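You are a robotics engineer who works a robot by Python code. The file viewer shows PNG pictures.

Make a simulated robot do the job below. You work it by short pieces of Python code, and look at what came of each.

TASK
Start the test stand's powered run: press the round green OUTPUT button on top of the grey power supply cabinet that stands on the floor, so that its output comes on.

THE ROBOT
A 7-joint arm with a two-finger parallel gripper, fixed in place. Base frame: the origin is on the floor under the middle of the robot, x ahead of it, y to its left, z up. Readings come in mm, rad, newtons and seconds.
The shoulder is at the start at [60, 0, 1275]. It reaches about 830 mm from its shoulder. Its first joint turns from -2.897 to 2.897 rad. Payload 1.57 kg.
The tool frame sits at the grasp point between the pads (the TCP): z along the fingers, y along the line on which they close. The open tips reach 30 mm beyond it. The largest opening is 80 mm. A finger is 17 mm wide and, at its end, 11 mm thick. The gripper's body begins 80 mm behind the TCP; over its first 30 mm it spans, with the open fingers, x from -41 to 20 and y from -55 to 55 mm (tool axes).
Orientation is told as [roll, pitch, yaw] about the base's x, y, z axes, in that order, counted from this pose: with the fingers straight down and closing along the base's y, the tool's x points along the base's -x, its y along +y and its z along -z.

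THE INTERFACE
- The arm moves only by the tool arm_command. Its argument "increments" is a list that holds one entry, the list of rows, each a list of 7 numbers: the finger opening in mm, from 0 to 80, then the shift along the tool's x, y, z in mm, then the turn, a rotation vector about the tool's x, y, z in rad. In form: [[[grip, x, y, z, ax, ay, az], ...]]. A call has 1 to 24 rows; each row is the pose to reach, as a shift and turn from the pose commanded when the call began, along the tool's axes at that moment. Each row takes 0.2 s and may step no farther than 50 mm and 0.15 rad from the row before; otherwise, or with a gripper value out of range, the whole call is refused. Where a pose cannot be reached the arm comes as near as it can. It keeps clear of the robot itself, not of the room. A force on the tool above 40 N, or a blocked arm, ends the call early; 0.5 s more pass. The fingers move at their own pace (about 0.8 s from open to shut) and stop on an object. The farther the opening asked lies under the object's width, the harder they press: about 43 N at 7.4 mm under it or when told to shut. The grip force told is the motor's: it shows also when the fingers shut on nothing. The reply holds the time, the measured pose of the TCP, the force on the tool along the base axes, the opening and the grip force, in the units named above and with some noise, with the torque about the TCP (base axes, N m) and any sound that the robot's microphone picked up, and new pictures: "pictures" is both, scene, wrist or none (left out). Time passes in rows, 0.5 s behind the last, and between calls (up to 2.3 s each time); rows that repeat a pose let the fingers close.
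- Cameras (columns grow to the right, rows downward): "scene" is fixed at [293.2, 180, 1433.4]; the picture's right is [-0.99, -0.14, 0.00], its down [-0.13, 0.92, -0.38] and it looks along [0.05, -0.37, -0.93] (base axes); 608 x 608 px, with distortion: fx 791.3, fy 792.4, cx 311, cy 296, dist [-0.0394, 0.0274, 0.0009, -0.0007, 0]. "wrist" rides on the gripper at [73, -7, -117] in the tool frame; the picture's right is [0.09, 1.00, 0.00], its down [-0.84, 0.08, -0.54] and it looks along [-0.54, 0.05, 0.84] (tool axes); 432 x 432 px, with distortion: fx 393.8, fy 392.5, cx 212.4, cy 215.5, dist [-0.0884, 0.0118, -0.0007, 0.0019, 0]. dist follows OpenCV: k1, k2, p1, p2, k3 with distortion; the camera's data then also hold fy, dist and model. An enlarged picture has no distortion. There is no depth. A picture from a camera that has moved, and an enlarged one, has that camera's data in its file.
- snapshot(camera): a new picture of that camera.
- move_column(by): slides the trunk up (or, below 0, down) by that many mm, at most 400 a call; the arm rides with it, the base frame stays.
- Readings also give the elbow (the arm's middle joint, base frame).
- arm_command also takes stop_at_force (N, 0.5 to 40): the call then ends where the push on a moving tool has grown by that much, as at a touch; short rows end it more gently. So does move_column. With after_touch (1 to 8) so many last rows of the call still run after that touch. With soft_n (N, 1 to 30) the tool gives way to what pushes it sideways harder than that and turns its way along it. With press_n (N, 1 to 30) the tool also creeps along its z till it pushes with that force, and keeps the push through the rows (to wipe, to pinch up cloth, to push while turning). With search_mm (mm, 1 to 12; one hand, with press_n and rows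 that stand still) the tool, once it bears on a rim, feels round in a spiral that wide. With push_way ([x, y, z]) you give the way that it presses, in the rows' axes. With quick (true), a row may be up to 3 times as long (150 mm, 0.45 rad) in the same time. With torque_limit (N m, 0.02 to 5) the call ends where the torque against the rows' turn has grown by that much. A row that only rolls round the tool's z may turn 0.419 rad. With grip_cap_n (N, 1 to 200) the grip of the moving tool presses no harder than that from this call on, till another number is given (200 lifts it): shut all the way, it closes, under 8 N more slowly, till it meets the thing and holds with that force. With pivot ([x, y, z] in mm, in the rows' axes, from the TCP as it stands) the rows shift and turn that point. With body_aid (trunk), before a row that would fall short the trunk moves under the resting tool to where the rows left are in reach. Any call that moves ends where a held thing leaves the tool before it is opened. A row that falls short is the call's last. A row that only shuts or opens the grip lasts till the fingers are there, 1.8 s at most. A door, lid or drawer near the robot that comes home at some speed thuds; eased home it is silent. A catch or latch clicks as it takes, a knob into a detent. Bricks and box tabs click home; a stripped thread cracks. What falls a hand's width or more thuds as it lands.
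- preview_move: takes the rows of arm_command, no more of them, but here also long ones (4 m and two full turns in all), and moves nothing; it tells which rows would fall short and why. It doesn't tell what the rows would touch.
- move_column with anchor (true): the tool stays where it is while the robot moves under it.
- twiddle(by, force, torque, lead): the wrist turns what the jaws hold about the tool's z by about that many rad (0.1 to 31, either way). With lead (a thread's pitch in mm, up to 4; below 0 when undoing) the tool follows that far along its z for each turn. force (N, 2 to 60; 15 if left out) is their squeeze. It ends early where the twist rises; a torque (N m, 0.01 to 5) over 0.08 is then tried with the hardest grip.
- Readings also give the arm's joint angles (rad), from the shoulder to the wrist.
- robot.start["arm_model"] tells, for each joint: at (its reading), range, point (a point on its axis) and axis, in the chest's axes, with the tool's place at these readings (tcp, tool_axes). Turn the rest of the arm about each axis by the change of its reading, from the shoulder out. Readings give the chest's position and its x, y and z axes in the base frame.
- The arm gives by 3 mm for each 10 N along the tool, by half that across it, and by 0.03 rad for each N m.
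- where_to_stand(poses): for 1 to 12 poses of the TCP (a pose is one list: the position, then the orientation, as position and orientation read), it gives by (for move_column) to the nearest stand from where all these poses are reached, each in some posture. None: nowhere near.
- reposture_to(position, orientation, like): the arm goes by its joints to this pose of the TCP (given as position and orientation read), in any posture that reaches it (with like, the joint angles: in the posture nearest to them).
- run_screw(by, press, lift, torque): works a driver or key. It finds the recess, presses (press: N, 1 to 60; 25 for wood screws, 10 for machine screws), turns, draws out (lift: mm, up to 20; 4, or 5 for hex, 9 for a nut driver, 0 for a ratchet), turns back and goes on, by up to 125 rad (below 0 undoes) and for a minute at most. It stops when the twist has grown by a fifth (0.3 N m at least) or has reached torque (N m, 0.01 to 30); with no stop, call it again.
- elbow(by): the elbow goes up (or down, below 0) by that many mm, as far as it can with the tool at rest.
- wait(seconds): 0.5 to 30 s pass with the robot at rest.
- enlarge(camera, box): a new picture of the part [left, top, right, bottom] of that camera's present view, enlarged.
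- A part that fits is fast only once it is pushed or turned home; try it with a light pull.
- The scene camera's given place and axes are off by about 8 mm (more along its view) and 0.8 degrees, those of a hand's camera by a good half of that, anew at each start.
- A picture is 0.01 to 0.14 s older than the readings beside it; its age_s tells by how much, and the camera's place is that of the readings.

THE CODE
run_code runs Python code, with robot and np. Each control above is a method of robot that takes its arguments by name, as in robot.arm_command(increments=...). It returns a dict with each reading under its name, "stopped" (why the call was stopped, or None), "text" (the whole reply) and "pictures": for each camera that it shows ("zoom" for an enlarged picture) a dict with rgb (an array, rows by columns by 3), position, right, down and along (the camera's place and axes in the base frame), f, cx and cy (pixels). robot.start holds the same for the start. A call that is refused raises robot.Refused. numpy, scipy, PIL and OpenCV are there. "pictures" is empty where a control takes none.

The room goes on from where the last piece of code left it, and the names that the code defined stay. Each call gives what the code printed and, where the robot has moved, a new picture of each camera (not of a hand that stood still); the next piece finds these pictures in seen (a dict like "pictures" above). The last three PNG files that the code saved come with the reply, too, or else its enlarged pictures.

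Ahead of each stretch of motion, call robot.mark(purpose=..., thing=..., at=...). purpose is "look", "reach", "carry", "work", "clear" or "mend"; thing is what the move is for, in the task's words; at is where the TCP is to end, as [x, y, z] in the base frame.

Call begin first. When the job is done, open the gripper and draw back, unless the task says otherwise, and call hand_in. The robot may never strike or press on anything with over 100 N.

Request:
begin()

```text
The code runs in /workdir/runs/start0.
t: 0.0
position: [334.8, 239.4, 849.7]
orientation: [0.001, 0.0, 0.0]
ft_force: [-0.1, -0.1, 0.8]
ft_torque: [-0.03, -0.03, -0.01]
gripper_width: 80.0
grasp_force: 0.0
joint angles: [-0.62, 0.161, -0.106, 1.82, 0.019, -1.979, 0.733]
elbow: [120.1, 49.8, 982.8]
trunk travel left (down, up): [-650.0, 340.0]
chest position: [-0.9, -0.0, 1276.0]
chest axes: [[1.0, 0.0, 0.0], [0.0, 1.0, 0.0], [0.0, 0.0, 1.0]]
at 0 s; pictures: scene, wrist
```

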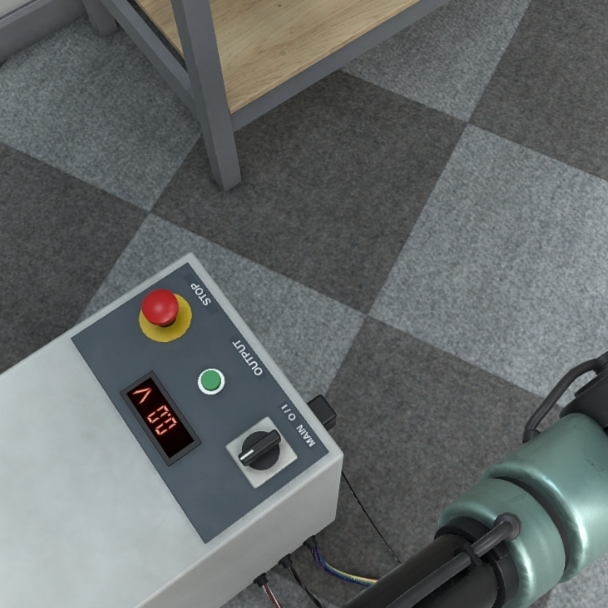

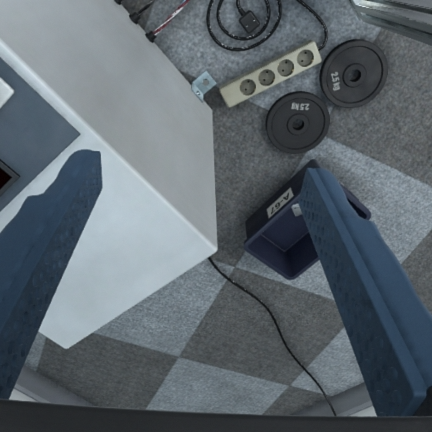

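```python
from PIL import Image
print(robot.start.keys())
print(robot.start['arm_model'])
for k,p in robot.start['pictures'].items():
    print(k,{a:b for a,b in p.items() if a!='rgb'})
z=robot.enlarge(camera='scene',box=[60,240,360,540])
z2=robot.enlarge(camera='scene',box=[160,330,260,430])
Z1=z['pictures']['zoom'];Z2=z2['pictures']['zoom']
print({a:b for a,b in Z1.items() if a!='rgb'})
print({a:b for a,b in Z2.items() if a!='rgb'})
Image.fromarray(Z1['rgb']).save('z1.png');Image.fromarray(Z2['rgb']).save('z2.png')
Image.fromarray(robot.start['pictures']['wrist']['rgb']).resize((1296,1296),Image.LANCZOS).save('w0.png')
```

```text
dict_keys(['stopped', 'text', 't', 'position', 'orientation', 'ft_force', 'ft_torque', 'gripper_width', 'grasp_force', 'joint angles', 'elbow', 'trunk travel left (down, up)', 'chest position', 'chest axes', 'pictures', 'arm_model'])
{'at': [-0.62046, 0.15987, -0.10681, 1.82055, 0.0185, -1.97955, 0.73304], 'range': [[-2.86234, 2.86234], [-1.15192, 2.16421], [-2.56563, 2.56563], [0.03491, 2.56563], [-2.86234, 2.86234], [-2.00713, 2.00713], [-3.00197, 3.00197]], 'point': [[60.0, 0.0, 90.0], [60.0, 0.0, 0.0], [71.7, 8.3, -88.9], [121.1, 47.6, -291.4], [195.9, 114.2, -281.0], [335.0, 239.5, -199.9], [335.0, 239.5, -269.9]], 'axis': [[0.0, 0.0, -1.0], [0.5814, -0.8137, 0.0], [0.1295, 0.0925, -0.9873], [0.6636, -0.7479, 0.017], [0.6819, 0.6141, 0.3974], [0.6692, -0.7431, -0.0001], [-0.0001, 0.0, -1.0]], 'slides': [False, False, False, False, False, False, False], 'tcp': [335.0, 239.5, -424.9], 'tool_axes': [[-1.0, -0.0001, 0.0001], [-0.0001, 1.0, 0.0], [-0.0001, 0.0, -1.0]]}
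scene {'position': array([ 293.2,  180. , 1433.4]), 'right': array([-0.9901, -0.1403,  0.    ]), 'down': array([-0.1301,  0.9178, -0.375 ]), 'along': array([ 0.0526, -0.3713, -0.927 ]), 'f': 791.3, 'cx': 311.0, 'cy': 296.0, 'fy': 792.4, 'dist': array([-0.0394,  0.0274,  0.0009, -0.0007,  0.    ]), 'model': 'radial', 'age_s': 0.094}
wrist {'position': array([262.3, 232.4, 967.1]), 'right': array([-9.400e-02,  9.955e-01,  1.000e-04]), 'down': array([0.8364, 0.0789, 0.5424]), 'along': array([ 0.54  ,  0.0512, -0.8401]), 'f': 393.8, 'cx': 212.4, 'cy': 215.5, 'fy': 392.5, 'dist': array([-0.0884,  0.0118, -0.0007,  0.0019,  0.    ]), 'model': 'radial', 'age_s': 0.1}
{'position': array([ 293.2,  180. , 1433.4]), 'right': array([-0.9901, -0.1403,  0.    ]), 'down': array([-0.1301,  0.9178, -0.375 ]), 'along': array([ 0.0526, -0.3713, -0.927 ]), 'f': 1595.4, 'cx': 508.7, 'cy': 113.6, 'age_s': 0.094}
{'position': array([ 293.2,  180. , 1433.4]), 'right': array([-0.9901, -0.1403,  0.    ]), 'down': array([-0.1301,  0.9178, -0.375 ]), 'along': array([ 0.0526, -0.3713, -0.927 ]), 'f': 4800.9, 'cx': 917.5, 'cy': -205.5, 'age_s': 0.094}
at 0 s; pictures: z1.png, z2.png, w0.png
```

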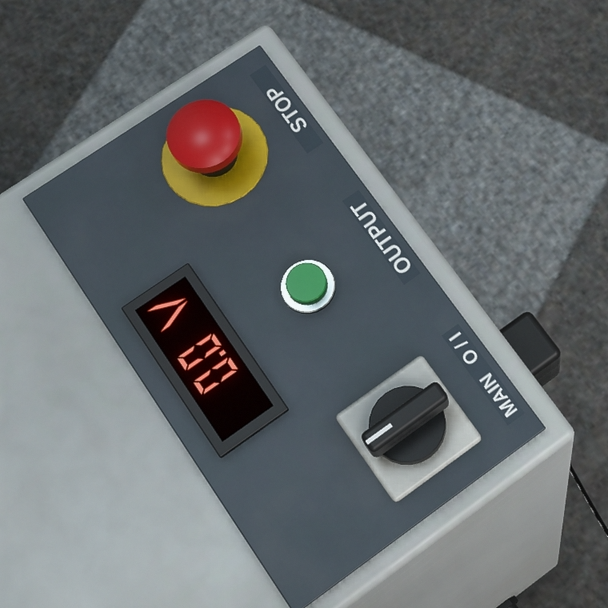

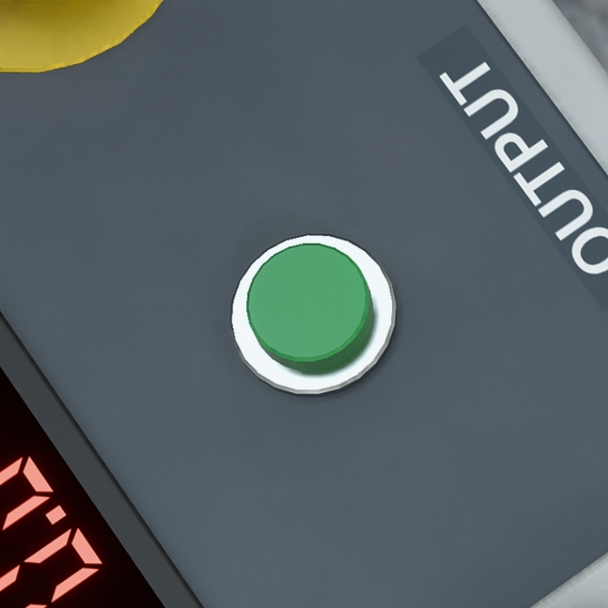

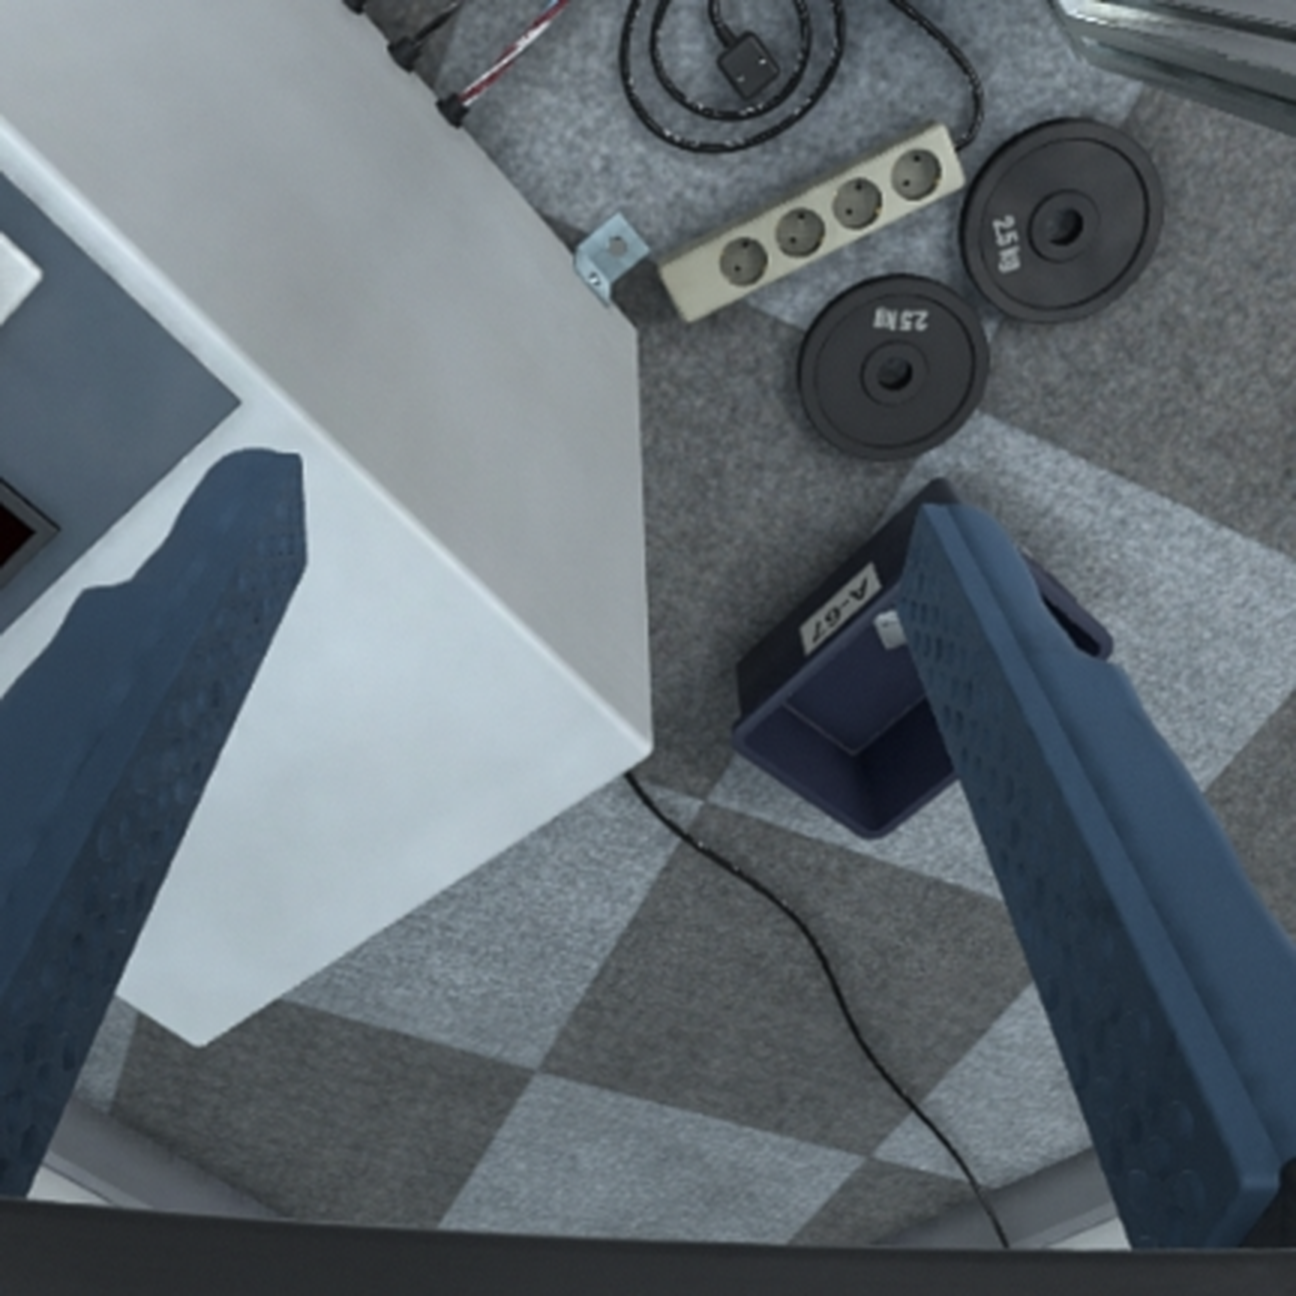

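```python
import cv2
def ray(p,u,v):
    if 'dist' in p:
        K=np.array([[p['f'],0,p['cx']],[0,p['fy'],p['cy']],[0,0,1]])
        x,y=cv2.undistortPoints(np.array([[[u,v]]],float),K,np.array(p['dist']))[0,0]
    else:
        x,y=(u-p['cx'])/p['f'],(v-p['cy'])/p['f']
    d=x*p['right']+y*p['down']+p['along']
    return np.array(p['position']),d/np.linalg.norm(d)
def tri(*rs):
    A=np.zeros((3,3));b=np.zeros(3)
    for o,d in rs:
        M=np.eye(3)-np.outer(d,d);A+=M;b+=M@o
    X=np.linalg.solve(A,b)
    return X,[np.linalg.norm(np.cross(X-o,d)) for o,d in rs]
def atz(r,z):
    o,d=r;return o+d*(z-o[2])/d[2]
np.set_printoptions(precision=1,suppress=True)
S0=robot.start['pictures']['scene'];W0=robot.start['pictures']['wrist']
for n,s,w in [('panel',(206,543),(241,403)),('disp',(168.5,466),(61,528)),('plate',(255.5,487),(42,273))]:
    print(n,tri(ray(S0,*s),ray(W0,(w[0]-1)/3,(w[1]-1)/3)))
for zz in (650,700,750):
    print(zz,'btn',atz(ray(Z2,309,302),zz),'stop',atz(ray(Z1,204,135),zz+30),'main',atz(ray(Z1,405,418),zz+20), 'dia',np.linalg.norm(atz(ray(Z2,247,302),zz)-atz(ray(Z2,371,302),zz)))
```

```text
panel (array([401.3, 128.1, 636.1]), [np.float64(2.3730303443333707), np.float64(2.373030344333402)])
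disp (array([455.1,  59.2, 624.1]), [np.float64(1.8947343291877345), np.float64(1.8947343291875682)])
plate (array([364.7,  70.3, 634.1]), [np.float64(0.318052795401436), np.float64(0.31805279540138054)])
650 btn [426.4 -27.9 650. ] stop [487.2 -88.5 680. ] main [363.6  37.  670. ] dia 20.932133289148496
700 btn [417.9 -14.6 700. ] stop [474.3 -70.7 730. ] main [359.   46.4 720. ] dia 19.59615337536569
750 btn [409.4  -1.3 750. ] stop [461.4 -52.9 780. ] main [354.4  55.7 770. ] dia 18.26017346158294
at 0 s; pictures: none, as the robot has not moved
```

```python
from scipy.spatial.transform import Rotation as Rot
R0=np.diag([-1.,1,-1])
cmd=np.array([335.0,239.5,850.0])
tgt=np.array([428.,-30.,745.])
def rows_to(p0,p1,n,g0,g1):
    rows=[]
    for i in range(1,n+1):
        t=i/n;s=0.5-0.5*np.cos(np.pi*t)
        d=R0.T@((p1-p0)*s)
        g=g0+(g1-g0)*min(1,t*1.5)
        rows.append([float(g),*map(float,d),0,0,0])
    return rows
rows=rows_to(cmd,tgt,12,80,0)
print(np.array(rows))
print(robot.preview_move(increments=[rows+[[0,*map(float,R0.T@(np.array([428,-30,650])-cmd)),0,0,0]]])['text'])
```

```text
[[  70.    -1.6   -4.6    1.8    0.     0.     0. ]
 [  60.    -6.2  -18.1    7.     0.     0.     0. ]
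 [  50.   -13.6  -39.5   15.4    0.     0.     0. ]
 [  40.   -23.2  -67.4   26.2    0.     0.     0. ]
 [  30.   -34.5  -99.9   38.9    0.     0.     0. ]
 [  20.   -46.5 -134.7   52.5    0.     0.     0. ]
 [  10.   -58.5 -169.6   66.1    0.     0.     0. ]
 [   0.   -69.7 -202.1   78.7    0.     0.     0. ]
 [   0.   -79.4 -230.    89.6    0.     0.     0. ]
 [   0.   -86.8 -251.4   98.     0.     0.     0. ]
 [   0.   -91.4 -264.9  103.2    0.     0.     0. ]
 [   0.   -93.  -269.5  105.     0.     0.     0. ]]
every row is in reach
at 0 s; pictures: scene, wrist
```

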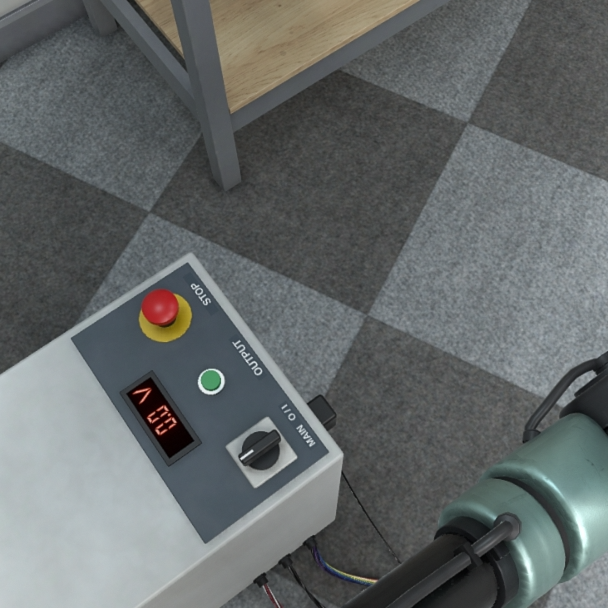

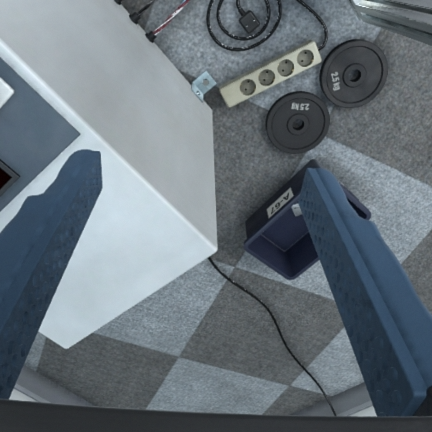

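```python
robot.mark(purpose='reach',thing='round green OUTPUT button',at=[428,-30,745])
r=robot.arm_command(increments=[rows],pictures='both')
cmd=tgt.copy()
print(r['text'])
W1=r['pictures']['wrist'];S1=r['pictures']['scene'];r1=r
Z3=robot.enlarge(camera='wrist',box=[130,60,290,220])['pictures']['zoom']
print({a:b for a,b in Z3.items() if a!='rgb'})
```

```text
t: 2.8
position: [428.5, -29.3, 746.0]
orientation: [0.003, -0.002, 0.0]
ft_force: [0.2, -0.8, -0.1]
ft_torque: [0.04, -0.03, 0.02]
gripper_width: 0.0
grasp_force: 29.7
joint angles: [-0.14, 0.129, 0.25, 1.508, -0.03, -1.63, -0.11]
elbow: [128.6, 0.0, 979.2]
joints allow a turn about the tool's z of: [3.142, -2.793]
trunk travel left (down, up): [-650.0, 340.0]
chest position: [-0.9, -0.0, 1276.0]
chest axes: [[1.0, 0.0, 0.0], [0.0, 1.0, 0.0], [0.0, 0.0, 1.0]]
{'position': array([354.2, -36.6, 860.8]), 'right': array([-0.1,  1. ,  0. ]), 'down': array([0.8, 0.1, 0.5]), 'along': array([ 0.5,  0.1, -0.8]), 'f': 1040.9, 'cx': 223.0, 'cy': 419.8, 'age_s': 0.08}
at 3 s; pictures: scene, wrist, 007_zoom.png
```

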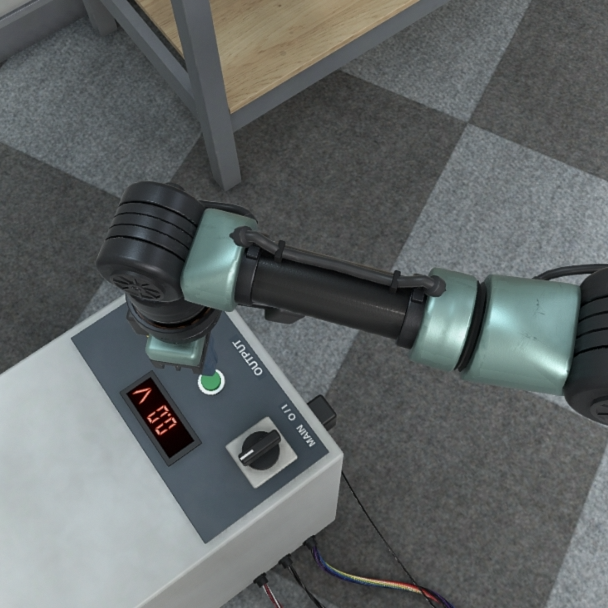

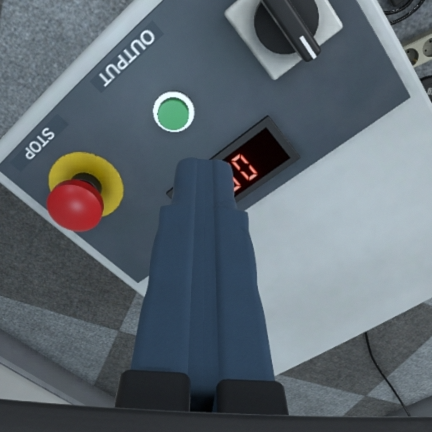

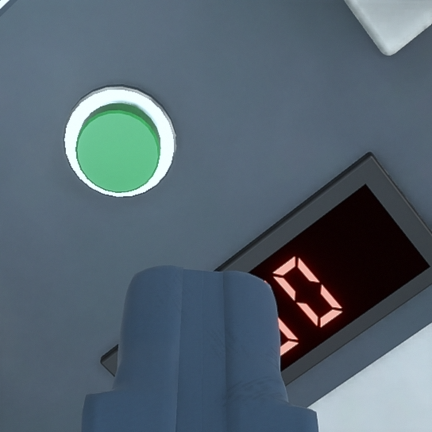

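```python
Z4=robot.enlarge(camera='wrist',box=[252,0,432,180])['pictures']['zoom']
Image.fromarray(Z4['rgb']).resize((1296,1296),Image.LANCZOS).save('z4.png')
Image.fromarray(Z3['rgb']).resize((1296,1296),Image.LANCZOS).save('z3.png')
for n,s,w in [('panel',(411,97),(241,403)),('disp',(299,157),(61,528)),('plate',(342.5,27),(42,273))]:
    print(n,tri(ray(W1,*s),ray(W0,(w[0]-1)/3,(w[1]-1)/3)))
print('btn',tri(ray(Z3,118,151),ray(Z2,309,302)))
for zz in (620,630,640,650):
    print(zz,atz(ray(Z3,118,151),zz),np.linalg.norm(atz(ray(Z3,76.5,151),zz)-atz(ray(Z3,160,151),zz)),np.linalg.norm(atz(ray(Z2,247,302),zz)-atz(ray(Z2,371,302),zz)))
for zz in (716,710,705,700):
    print('tip',zz,atz(ray(Z3,203,269),zz),atz(ray(Z3,133,272),zz),atz(ray(Z3,270,282),zz))
```

```text
panel (array([418.5, 111.1, 588.5]), [np.float64(0.7779350623028922), np.float64(0.7779350623030091)])
disp (array([471.9,  40.6, 589.8]), [np.float64(0.8397009305903298), np.float64(0.8397009305901973)])
plate (array([378.2,  49.5, 591. ]), [np.float64(0.10642336667145384), np.float64(0.10642336667148054)])
btn (array([443.5, -51. , 582.4]), [np.float64(7.340782765074723), np.float64(7.340782765074566)])
620 [436.7 -53.2 620. ] 19.711067683250032 21.733721237418184
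630 [433.2 -52.5 630. ] 18.892501749560243 21.46652525466156
640 [429.8 -51.8 640. ] 18.073935815870463 21.19932927190506
650 [426.4 -51.1 650. ] 17.25536988218068 20.932133289148496
tip 716 [420.9 -33.1 716. ] [422.3 -43.6 716. ] [422.1 -22.7 716. ]
tip 710 [423.6 -32.9 710. ] [425.2 -43.9 710. ] [424.9 -22.1 710. ]
tip 705 [426.  -32.8 705. ] [427.5 -44.1 705. ] [427.3 -21.6 705. ]
tip 700 [428.3 -32.7 700. ] [429.9 -44.4 700. ] [429.6 -21.2 700. ]
at 3 s; pictures: z4.png, z3.png
```

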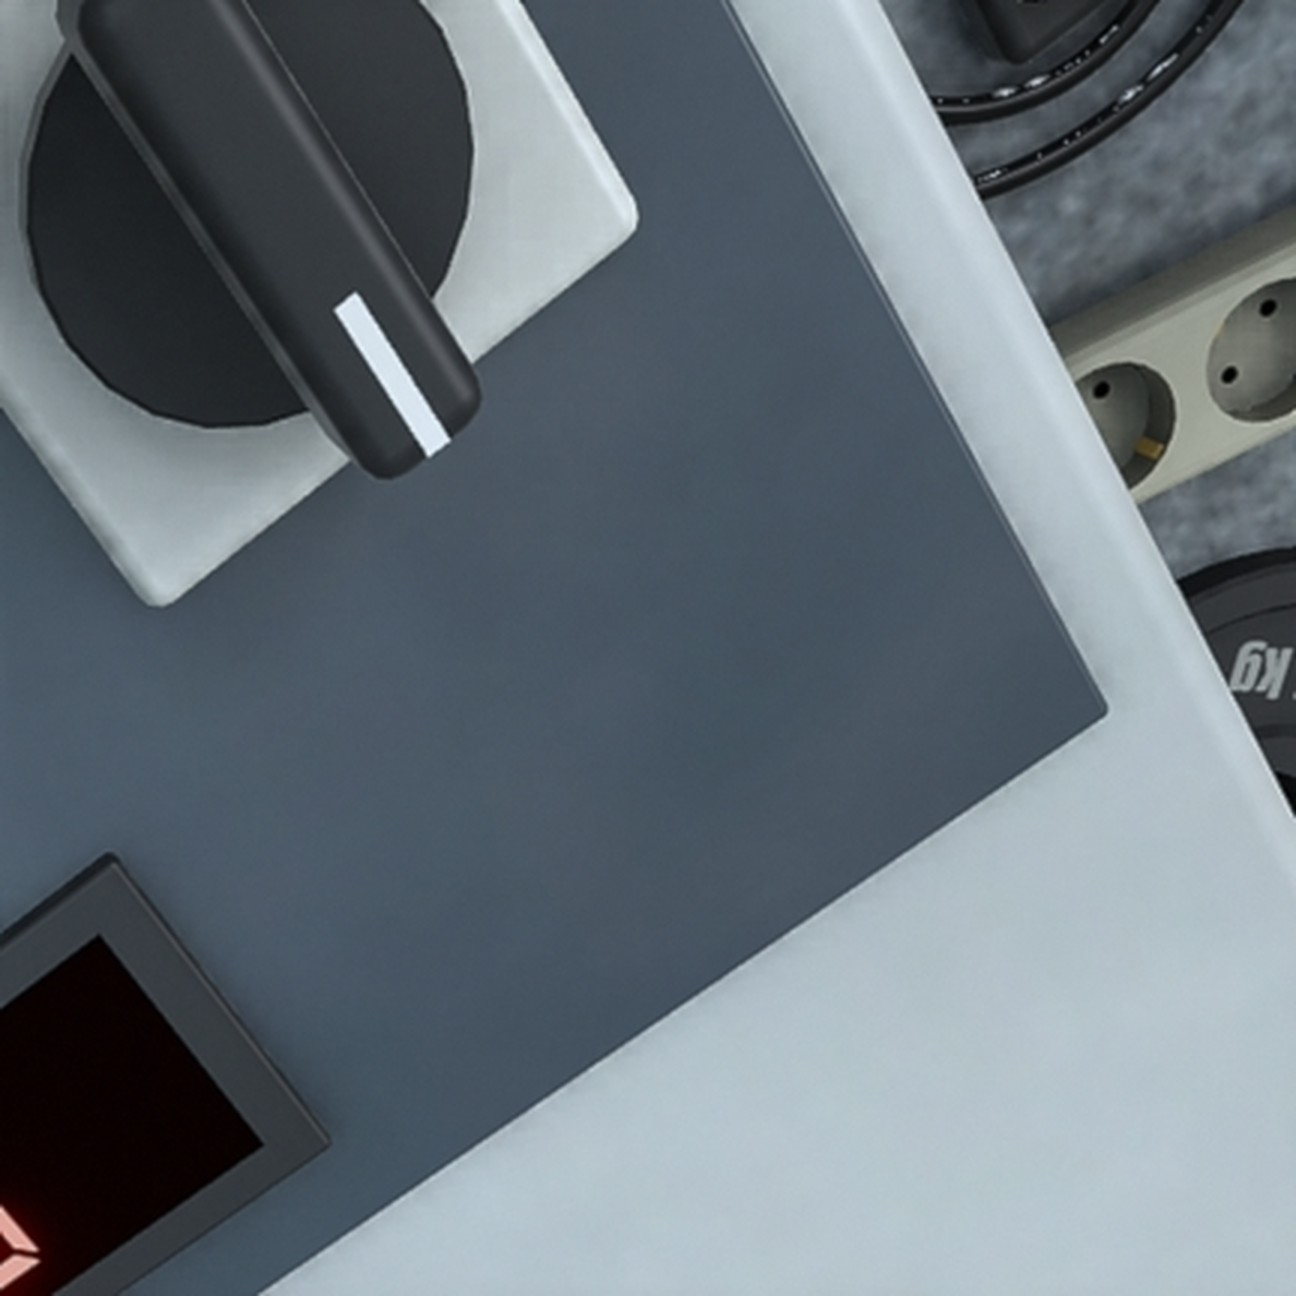

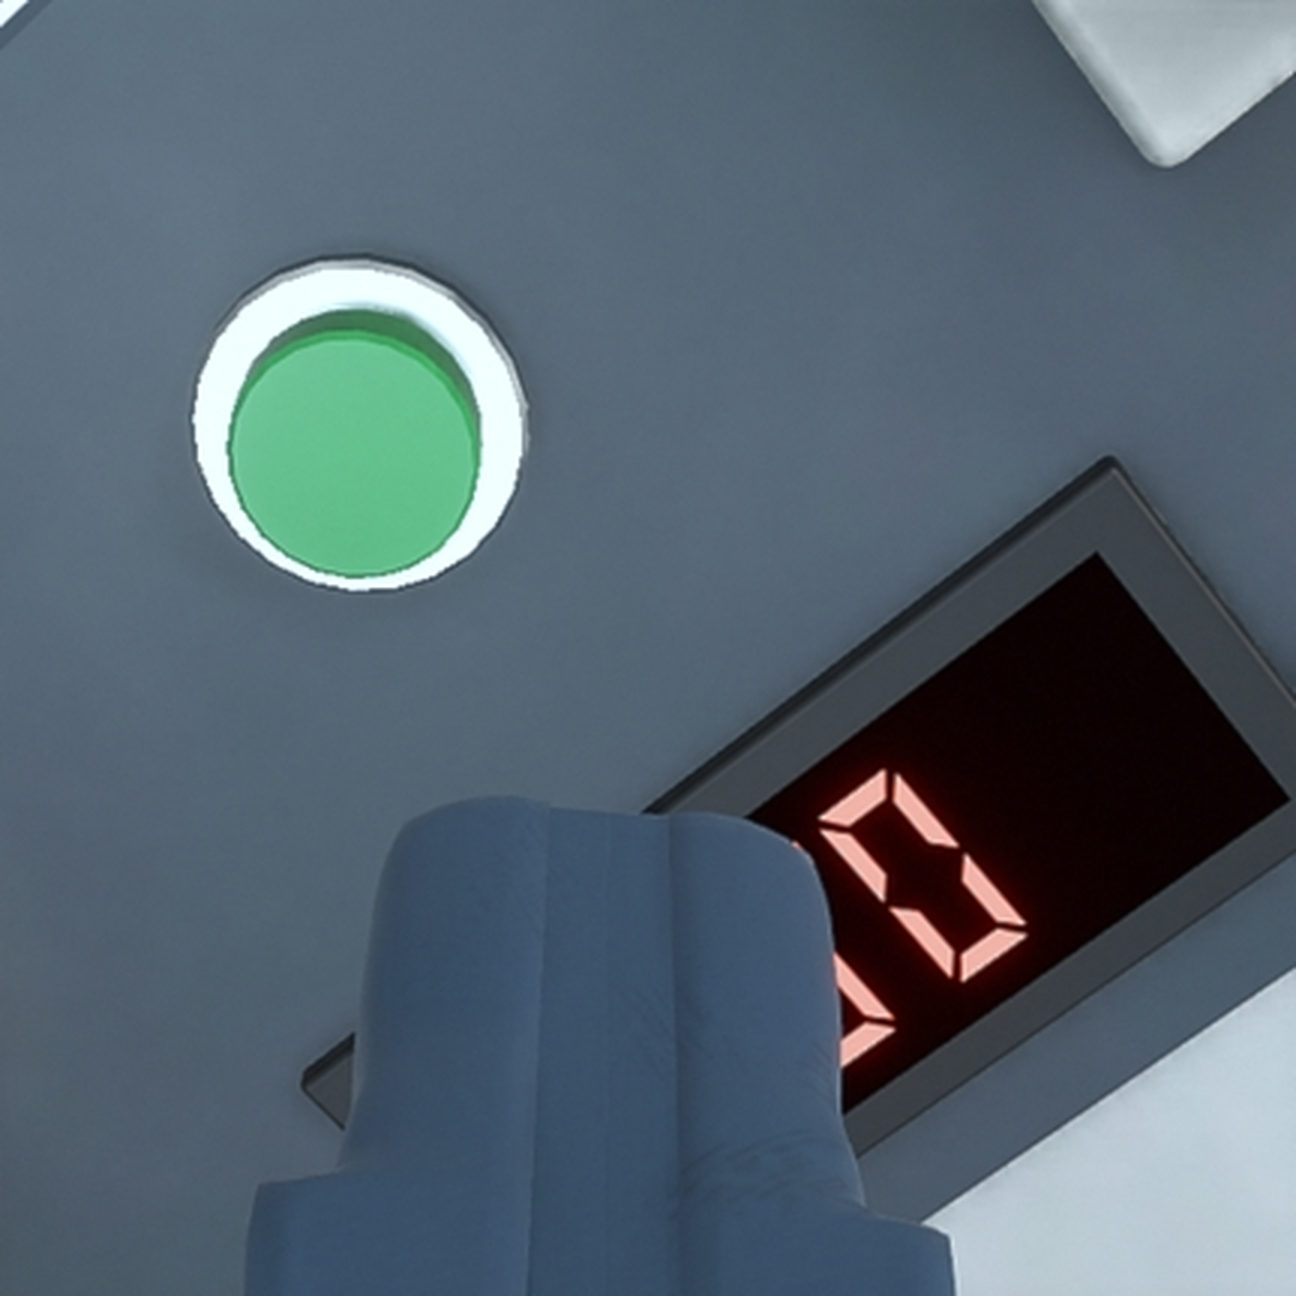

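```python
tgt=np.array([444.5,-51.,652.])
robot.mark(purpose='reach',thing='round green OUTPUT button',at=list(map(float,tgt)))
r=robot.arm_command(increments=[rows_to(cmd,tgt,7,0,0)],pictures='both')
cmd=tgt.copy()
print(r['text'])
W2=r['pictures']['wrist'];r2=r
e=robot.enlarge(camera='wrist',box=[130,80,290,240]);Z5=e['pictures']['zoom']
print(e['text'])
print({a:b for a,b in Z5.items() if a!='rgb'})
Image.fromarray(Z5['rgb']).resize((1296,1296),Image.LANCZOS).save('z5.png')
```

```text
t: 4.7
position: [444.6, -52.7, 652.0]
orientation: [0.001, -0.002, -0.001]
ft_force: [0.0, 0.0, 0.7]
ft_torque: [-0.03, 0.03, 0.02]
gripper_width: 0.0
grasp_force: 29.9
joint angles: [-0.054, 0.278, 0.276, 1.004, -0.075, -1.269, -0.188]
elbow: [168.2, 0.1, 994.1]
joints allow a turn about the tool's z of: [3.316, -2.967]
trunk travel left (down, up): [-650.0, 340.0]
chest position: [-0.9, -0.0, 1276.0]
chest axes: [[1.0, 0.0, 0.0], [0.0, 1.0, 0.0], [0.0, 0.0, 1.0]]
2.66 times; it has an f, cx and cy of its own
{'position': array([371.5, -57.5, 769.3]), 'right': array([-0.1,  1. ,  0. ]), 'down': array([0.8, 0.1, 0.5]), 'along': array([ 0.5,  0.1, -0.8]), 'f': 1045.9, 'cx': 223.0, 'cy': 366.2, 'age_s': 0.081}
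at 5 s; pictures: scene, wrist, z5.png
```

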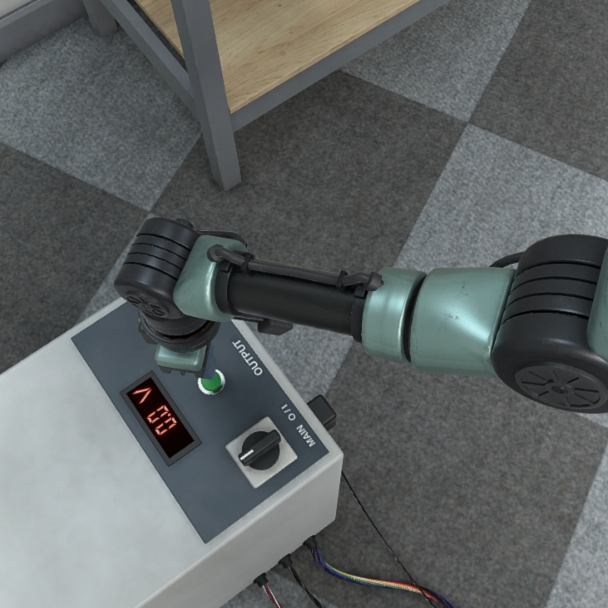

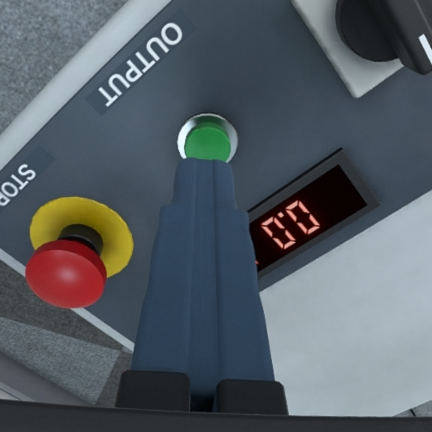

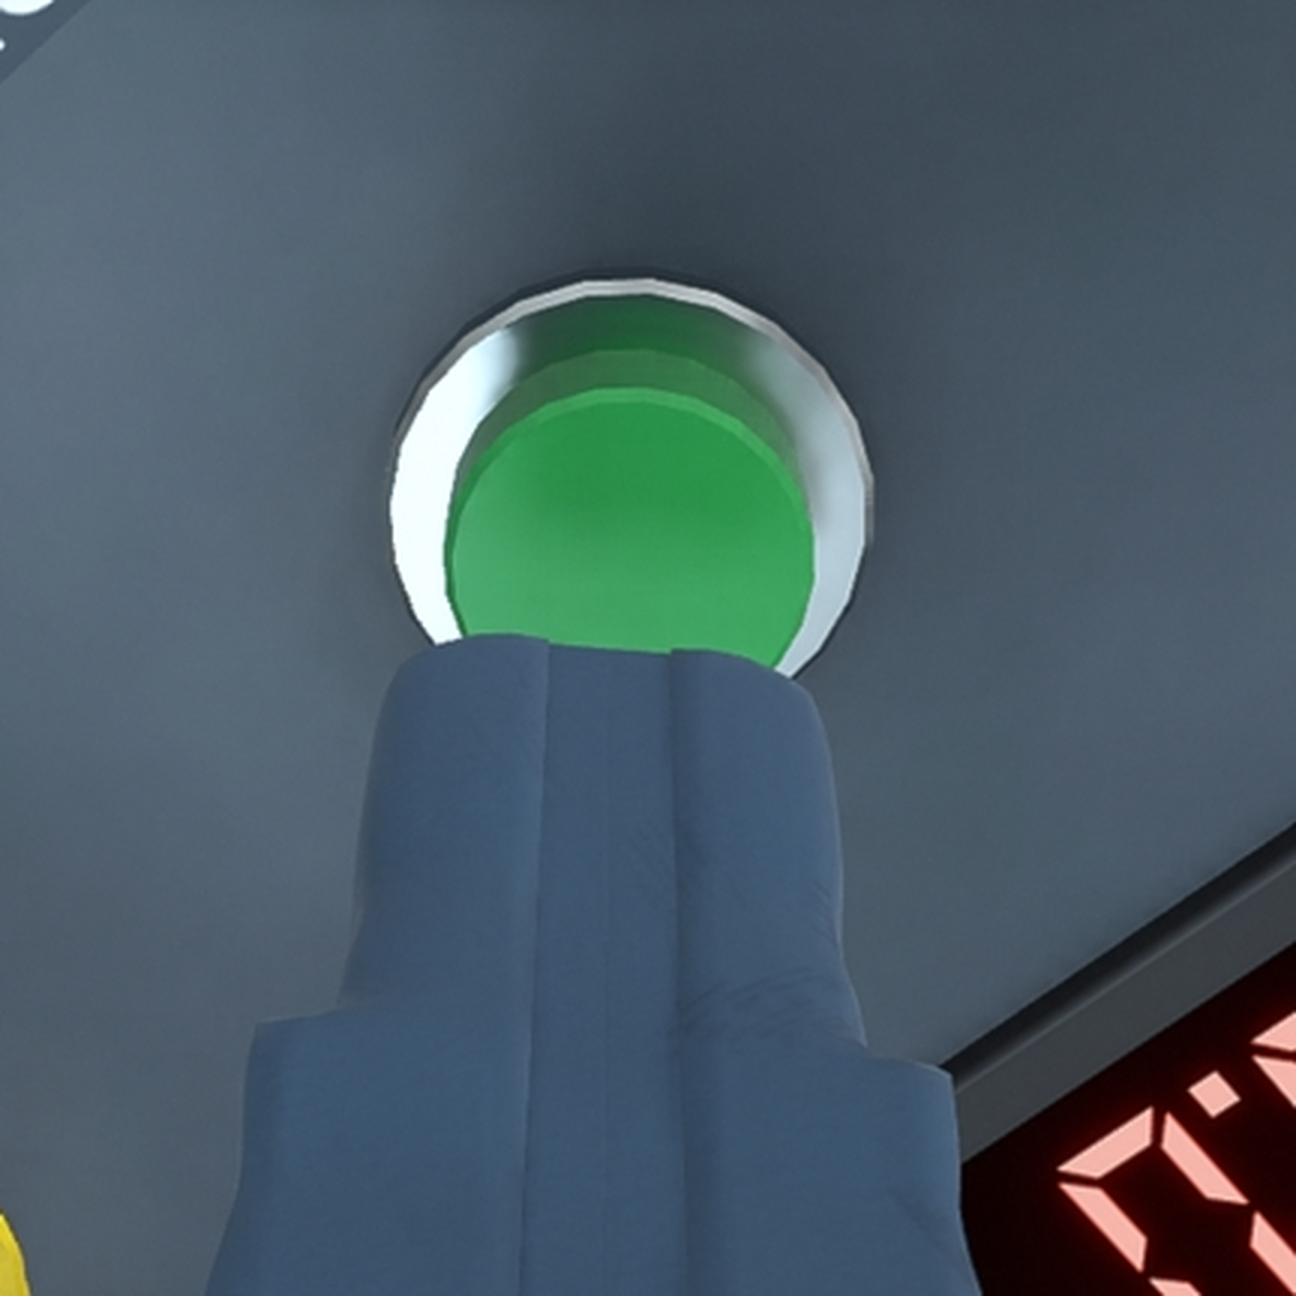

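```python
q=lambda a:(a-1)/3
print(tri(ray(Z5,q(630),q(564)),ray(Z3,q(355),q(453))))
for zz in (588,592,596,600,604):
    print(zz,atz(ray(Z5,q(630),q(564)),zz),atz(ray(Z3,q(355),q(453)),zz),np.linalg.norm(atz(ray(Z5,q(444),q(564)),zz)-atz(ray(Z5,q(815),q(564)),zz)),np.linalg.norm(atz(ray(Z3,q(229),q(453)),zz)-atz(ray(Z3,q(482),q(453)),zz)))
print('tip',atz(ray(Z5,q(610),q(648)),622))
print('disp',tri(ray(W2,378,205),ray(W0,q(61),q(528)),ray(W1,299,157)))
```

```text
(array([438.4, -53.5, 614.6]), [np.float64(0.09535055241229484), np.float64(0.0953505524122903)])
588 [449.8 -52.7 588. ] [447.5 -55.4 588. ] 23.021654641952992 22.549315458017148
592 [448.  -52.9 592. ] [446.2 -55.1 592. ] 22.513730656471402 22.218680333999302
596 [446.3 -53.  596. ] [444.8 -54.9 596. ] 22.005806670989823 21.888045209981453
600 [444.6 -53.1 600. ] [443.4 -54.6 600. ] 21.497882685508227 21.5574100859636
604 [442.8 -53.2 604. ] [442.1 -54.3 604. ] 20.989958700026637 21.226774961945754
tip [439.8 -54.3 622. ]
disp (array([471.7,  40.8, 590.8]), [np.float64(0.6867365649188638), np.float64(0.580878745176004), np.float64(1.2338770613731254)])
at 5 s; pictures: none, as the robot has not moved
```

```python
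robot.mark(purpose='work',thing='round green OUTPUT button',at=[443.5,-50.5,622])
zs=[5,10,15,19,22,24,26,28,30,32,34,36,38]
rows=[[0,1.0*min(1,z/15),0.5*min(1,z/15),z,0,0,0] for z in zs]
r=robot.arm_command(increments=[rows],stop_at_force=10,pictures='both')
print(r['text'])
```

```text
t: 8.0
position: [443.8, -49.8, 619.3]
orientation: [0.001, -0.001, -0.001]
ft_force: [-1.5, 0.3, 3.1]
ft_torque: [-0.03, 0.05, 0.0]
gripper_width: 0.0
grasp_force: 29.7
joint angles: [-0.019, 0.356, 0.276, 0.764, -0.105, -1.11, -0.194]
elbow: [191.7, -7.2, 1001.5]
joints allow a turn about the tool's z of: [3.316, -2.967]
trunk travel left (down, up): [-650.0, 340.0]
chest position: [-1.4, -0.0, 1276.0]
chest axes: [[1.0, 0.0, 0.0005], [0.0, 1.0, 0.0], [-0.0005, 0.0, 1.0]]
heard: click
stopped in row 13: the force on the tool changed by as much as was asked; the commanded pose now lies on the row's line, as far along as the tool got
at 8 s; pictures: scene, wrist
```

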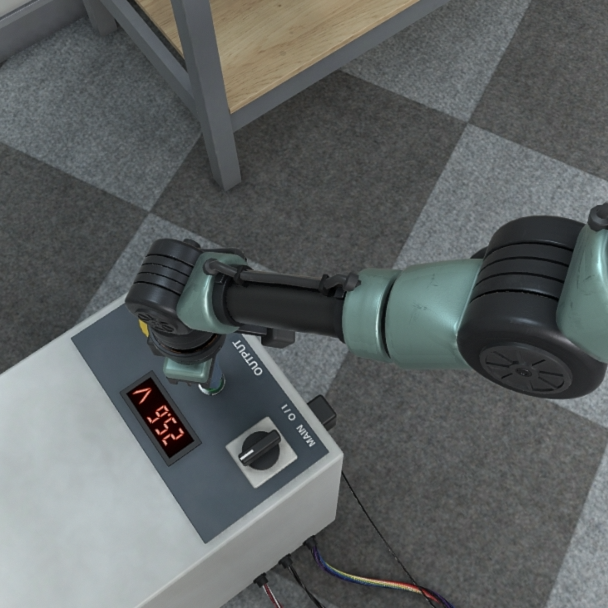

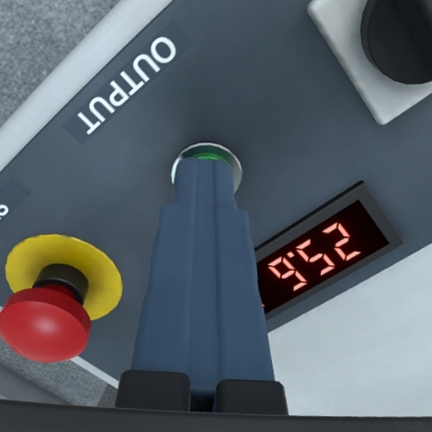

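```python
robot.mark(purpose='clear',thing='round green OUTPUT button',at=[443.5,-50.5,779])
n=9;rows=[]
gs=[0,0,0,0,20,40,60,80,80]
for i in range(1,n+1):
    s=0.5-0.5*np.cos(np.pi*i/n)
    rows.append([gs[i-1],0,0,float(-160*s),0,0,0])
r=robot.arm_command(increments=[rows],pictures='both')
print(r['text'])
e=robot.enlarge(camera='scene',box=[60,240,360,540])
```

```text
t: 10.1
position: [442.9, -50.3, 777.9]
orientation: [-0.005, 0.001, 0.0]
ft_force: [0.6, -0.7, -0.1]
ft_torque: [0.02, -0.01, 0.01]
gripper_width: 80.0
grasp_force: 0.2
joint angles: [-0.087, 0.19, 0.251, 1.541, -0.051, -1.726, -0.169]
elbow: [146.3, -0.6, 984.2]
joints allow a turn about the tool's z of: [3.316, -2.793]
trunk travel left (down, up): [-650.0, 340.0]
chest position: [-0.9, -0.0, 1276.0]
chest axes: [[1.0, 0.0, 0.0], [0.0, 1.0, 0.0], [0.0, 0.0, 1.0]]
at 10 s; pictures: scene, wrist, 016_zoom.png
```

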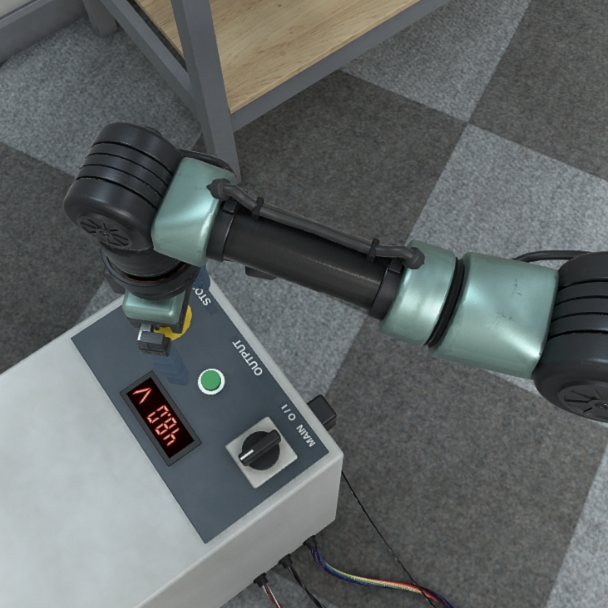

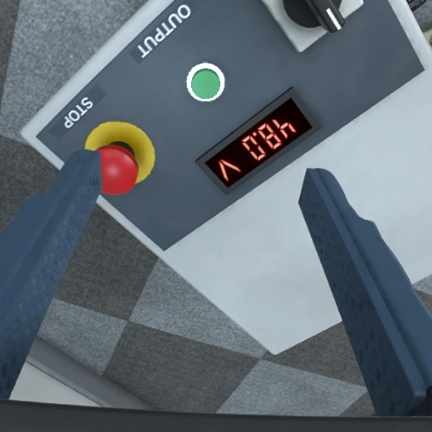

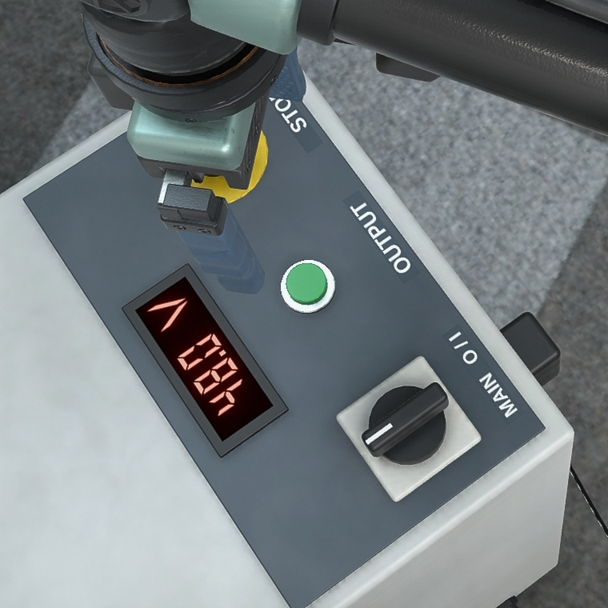

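Request:
hand_in()

```text
Handed in.
```

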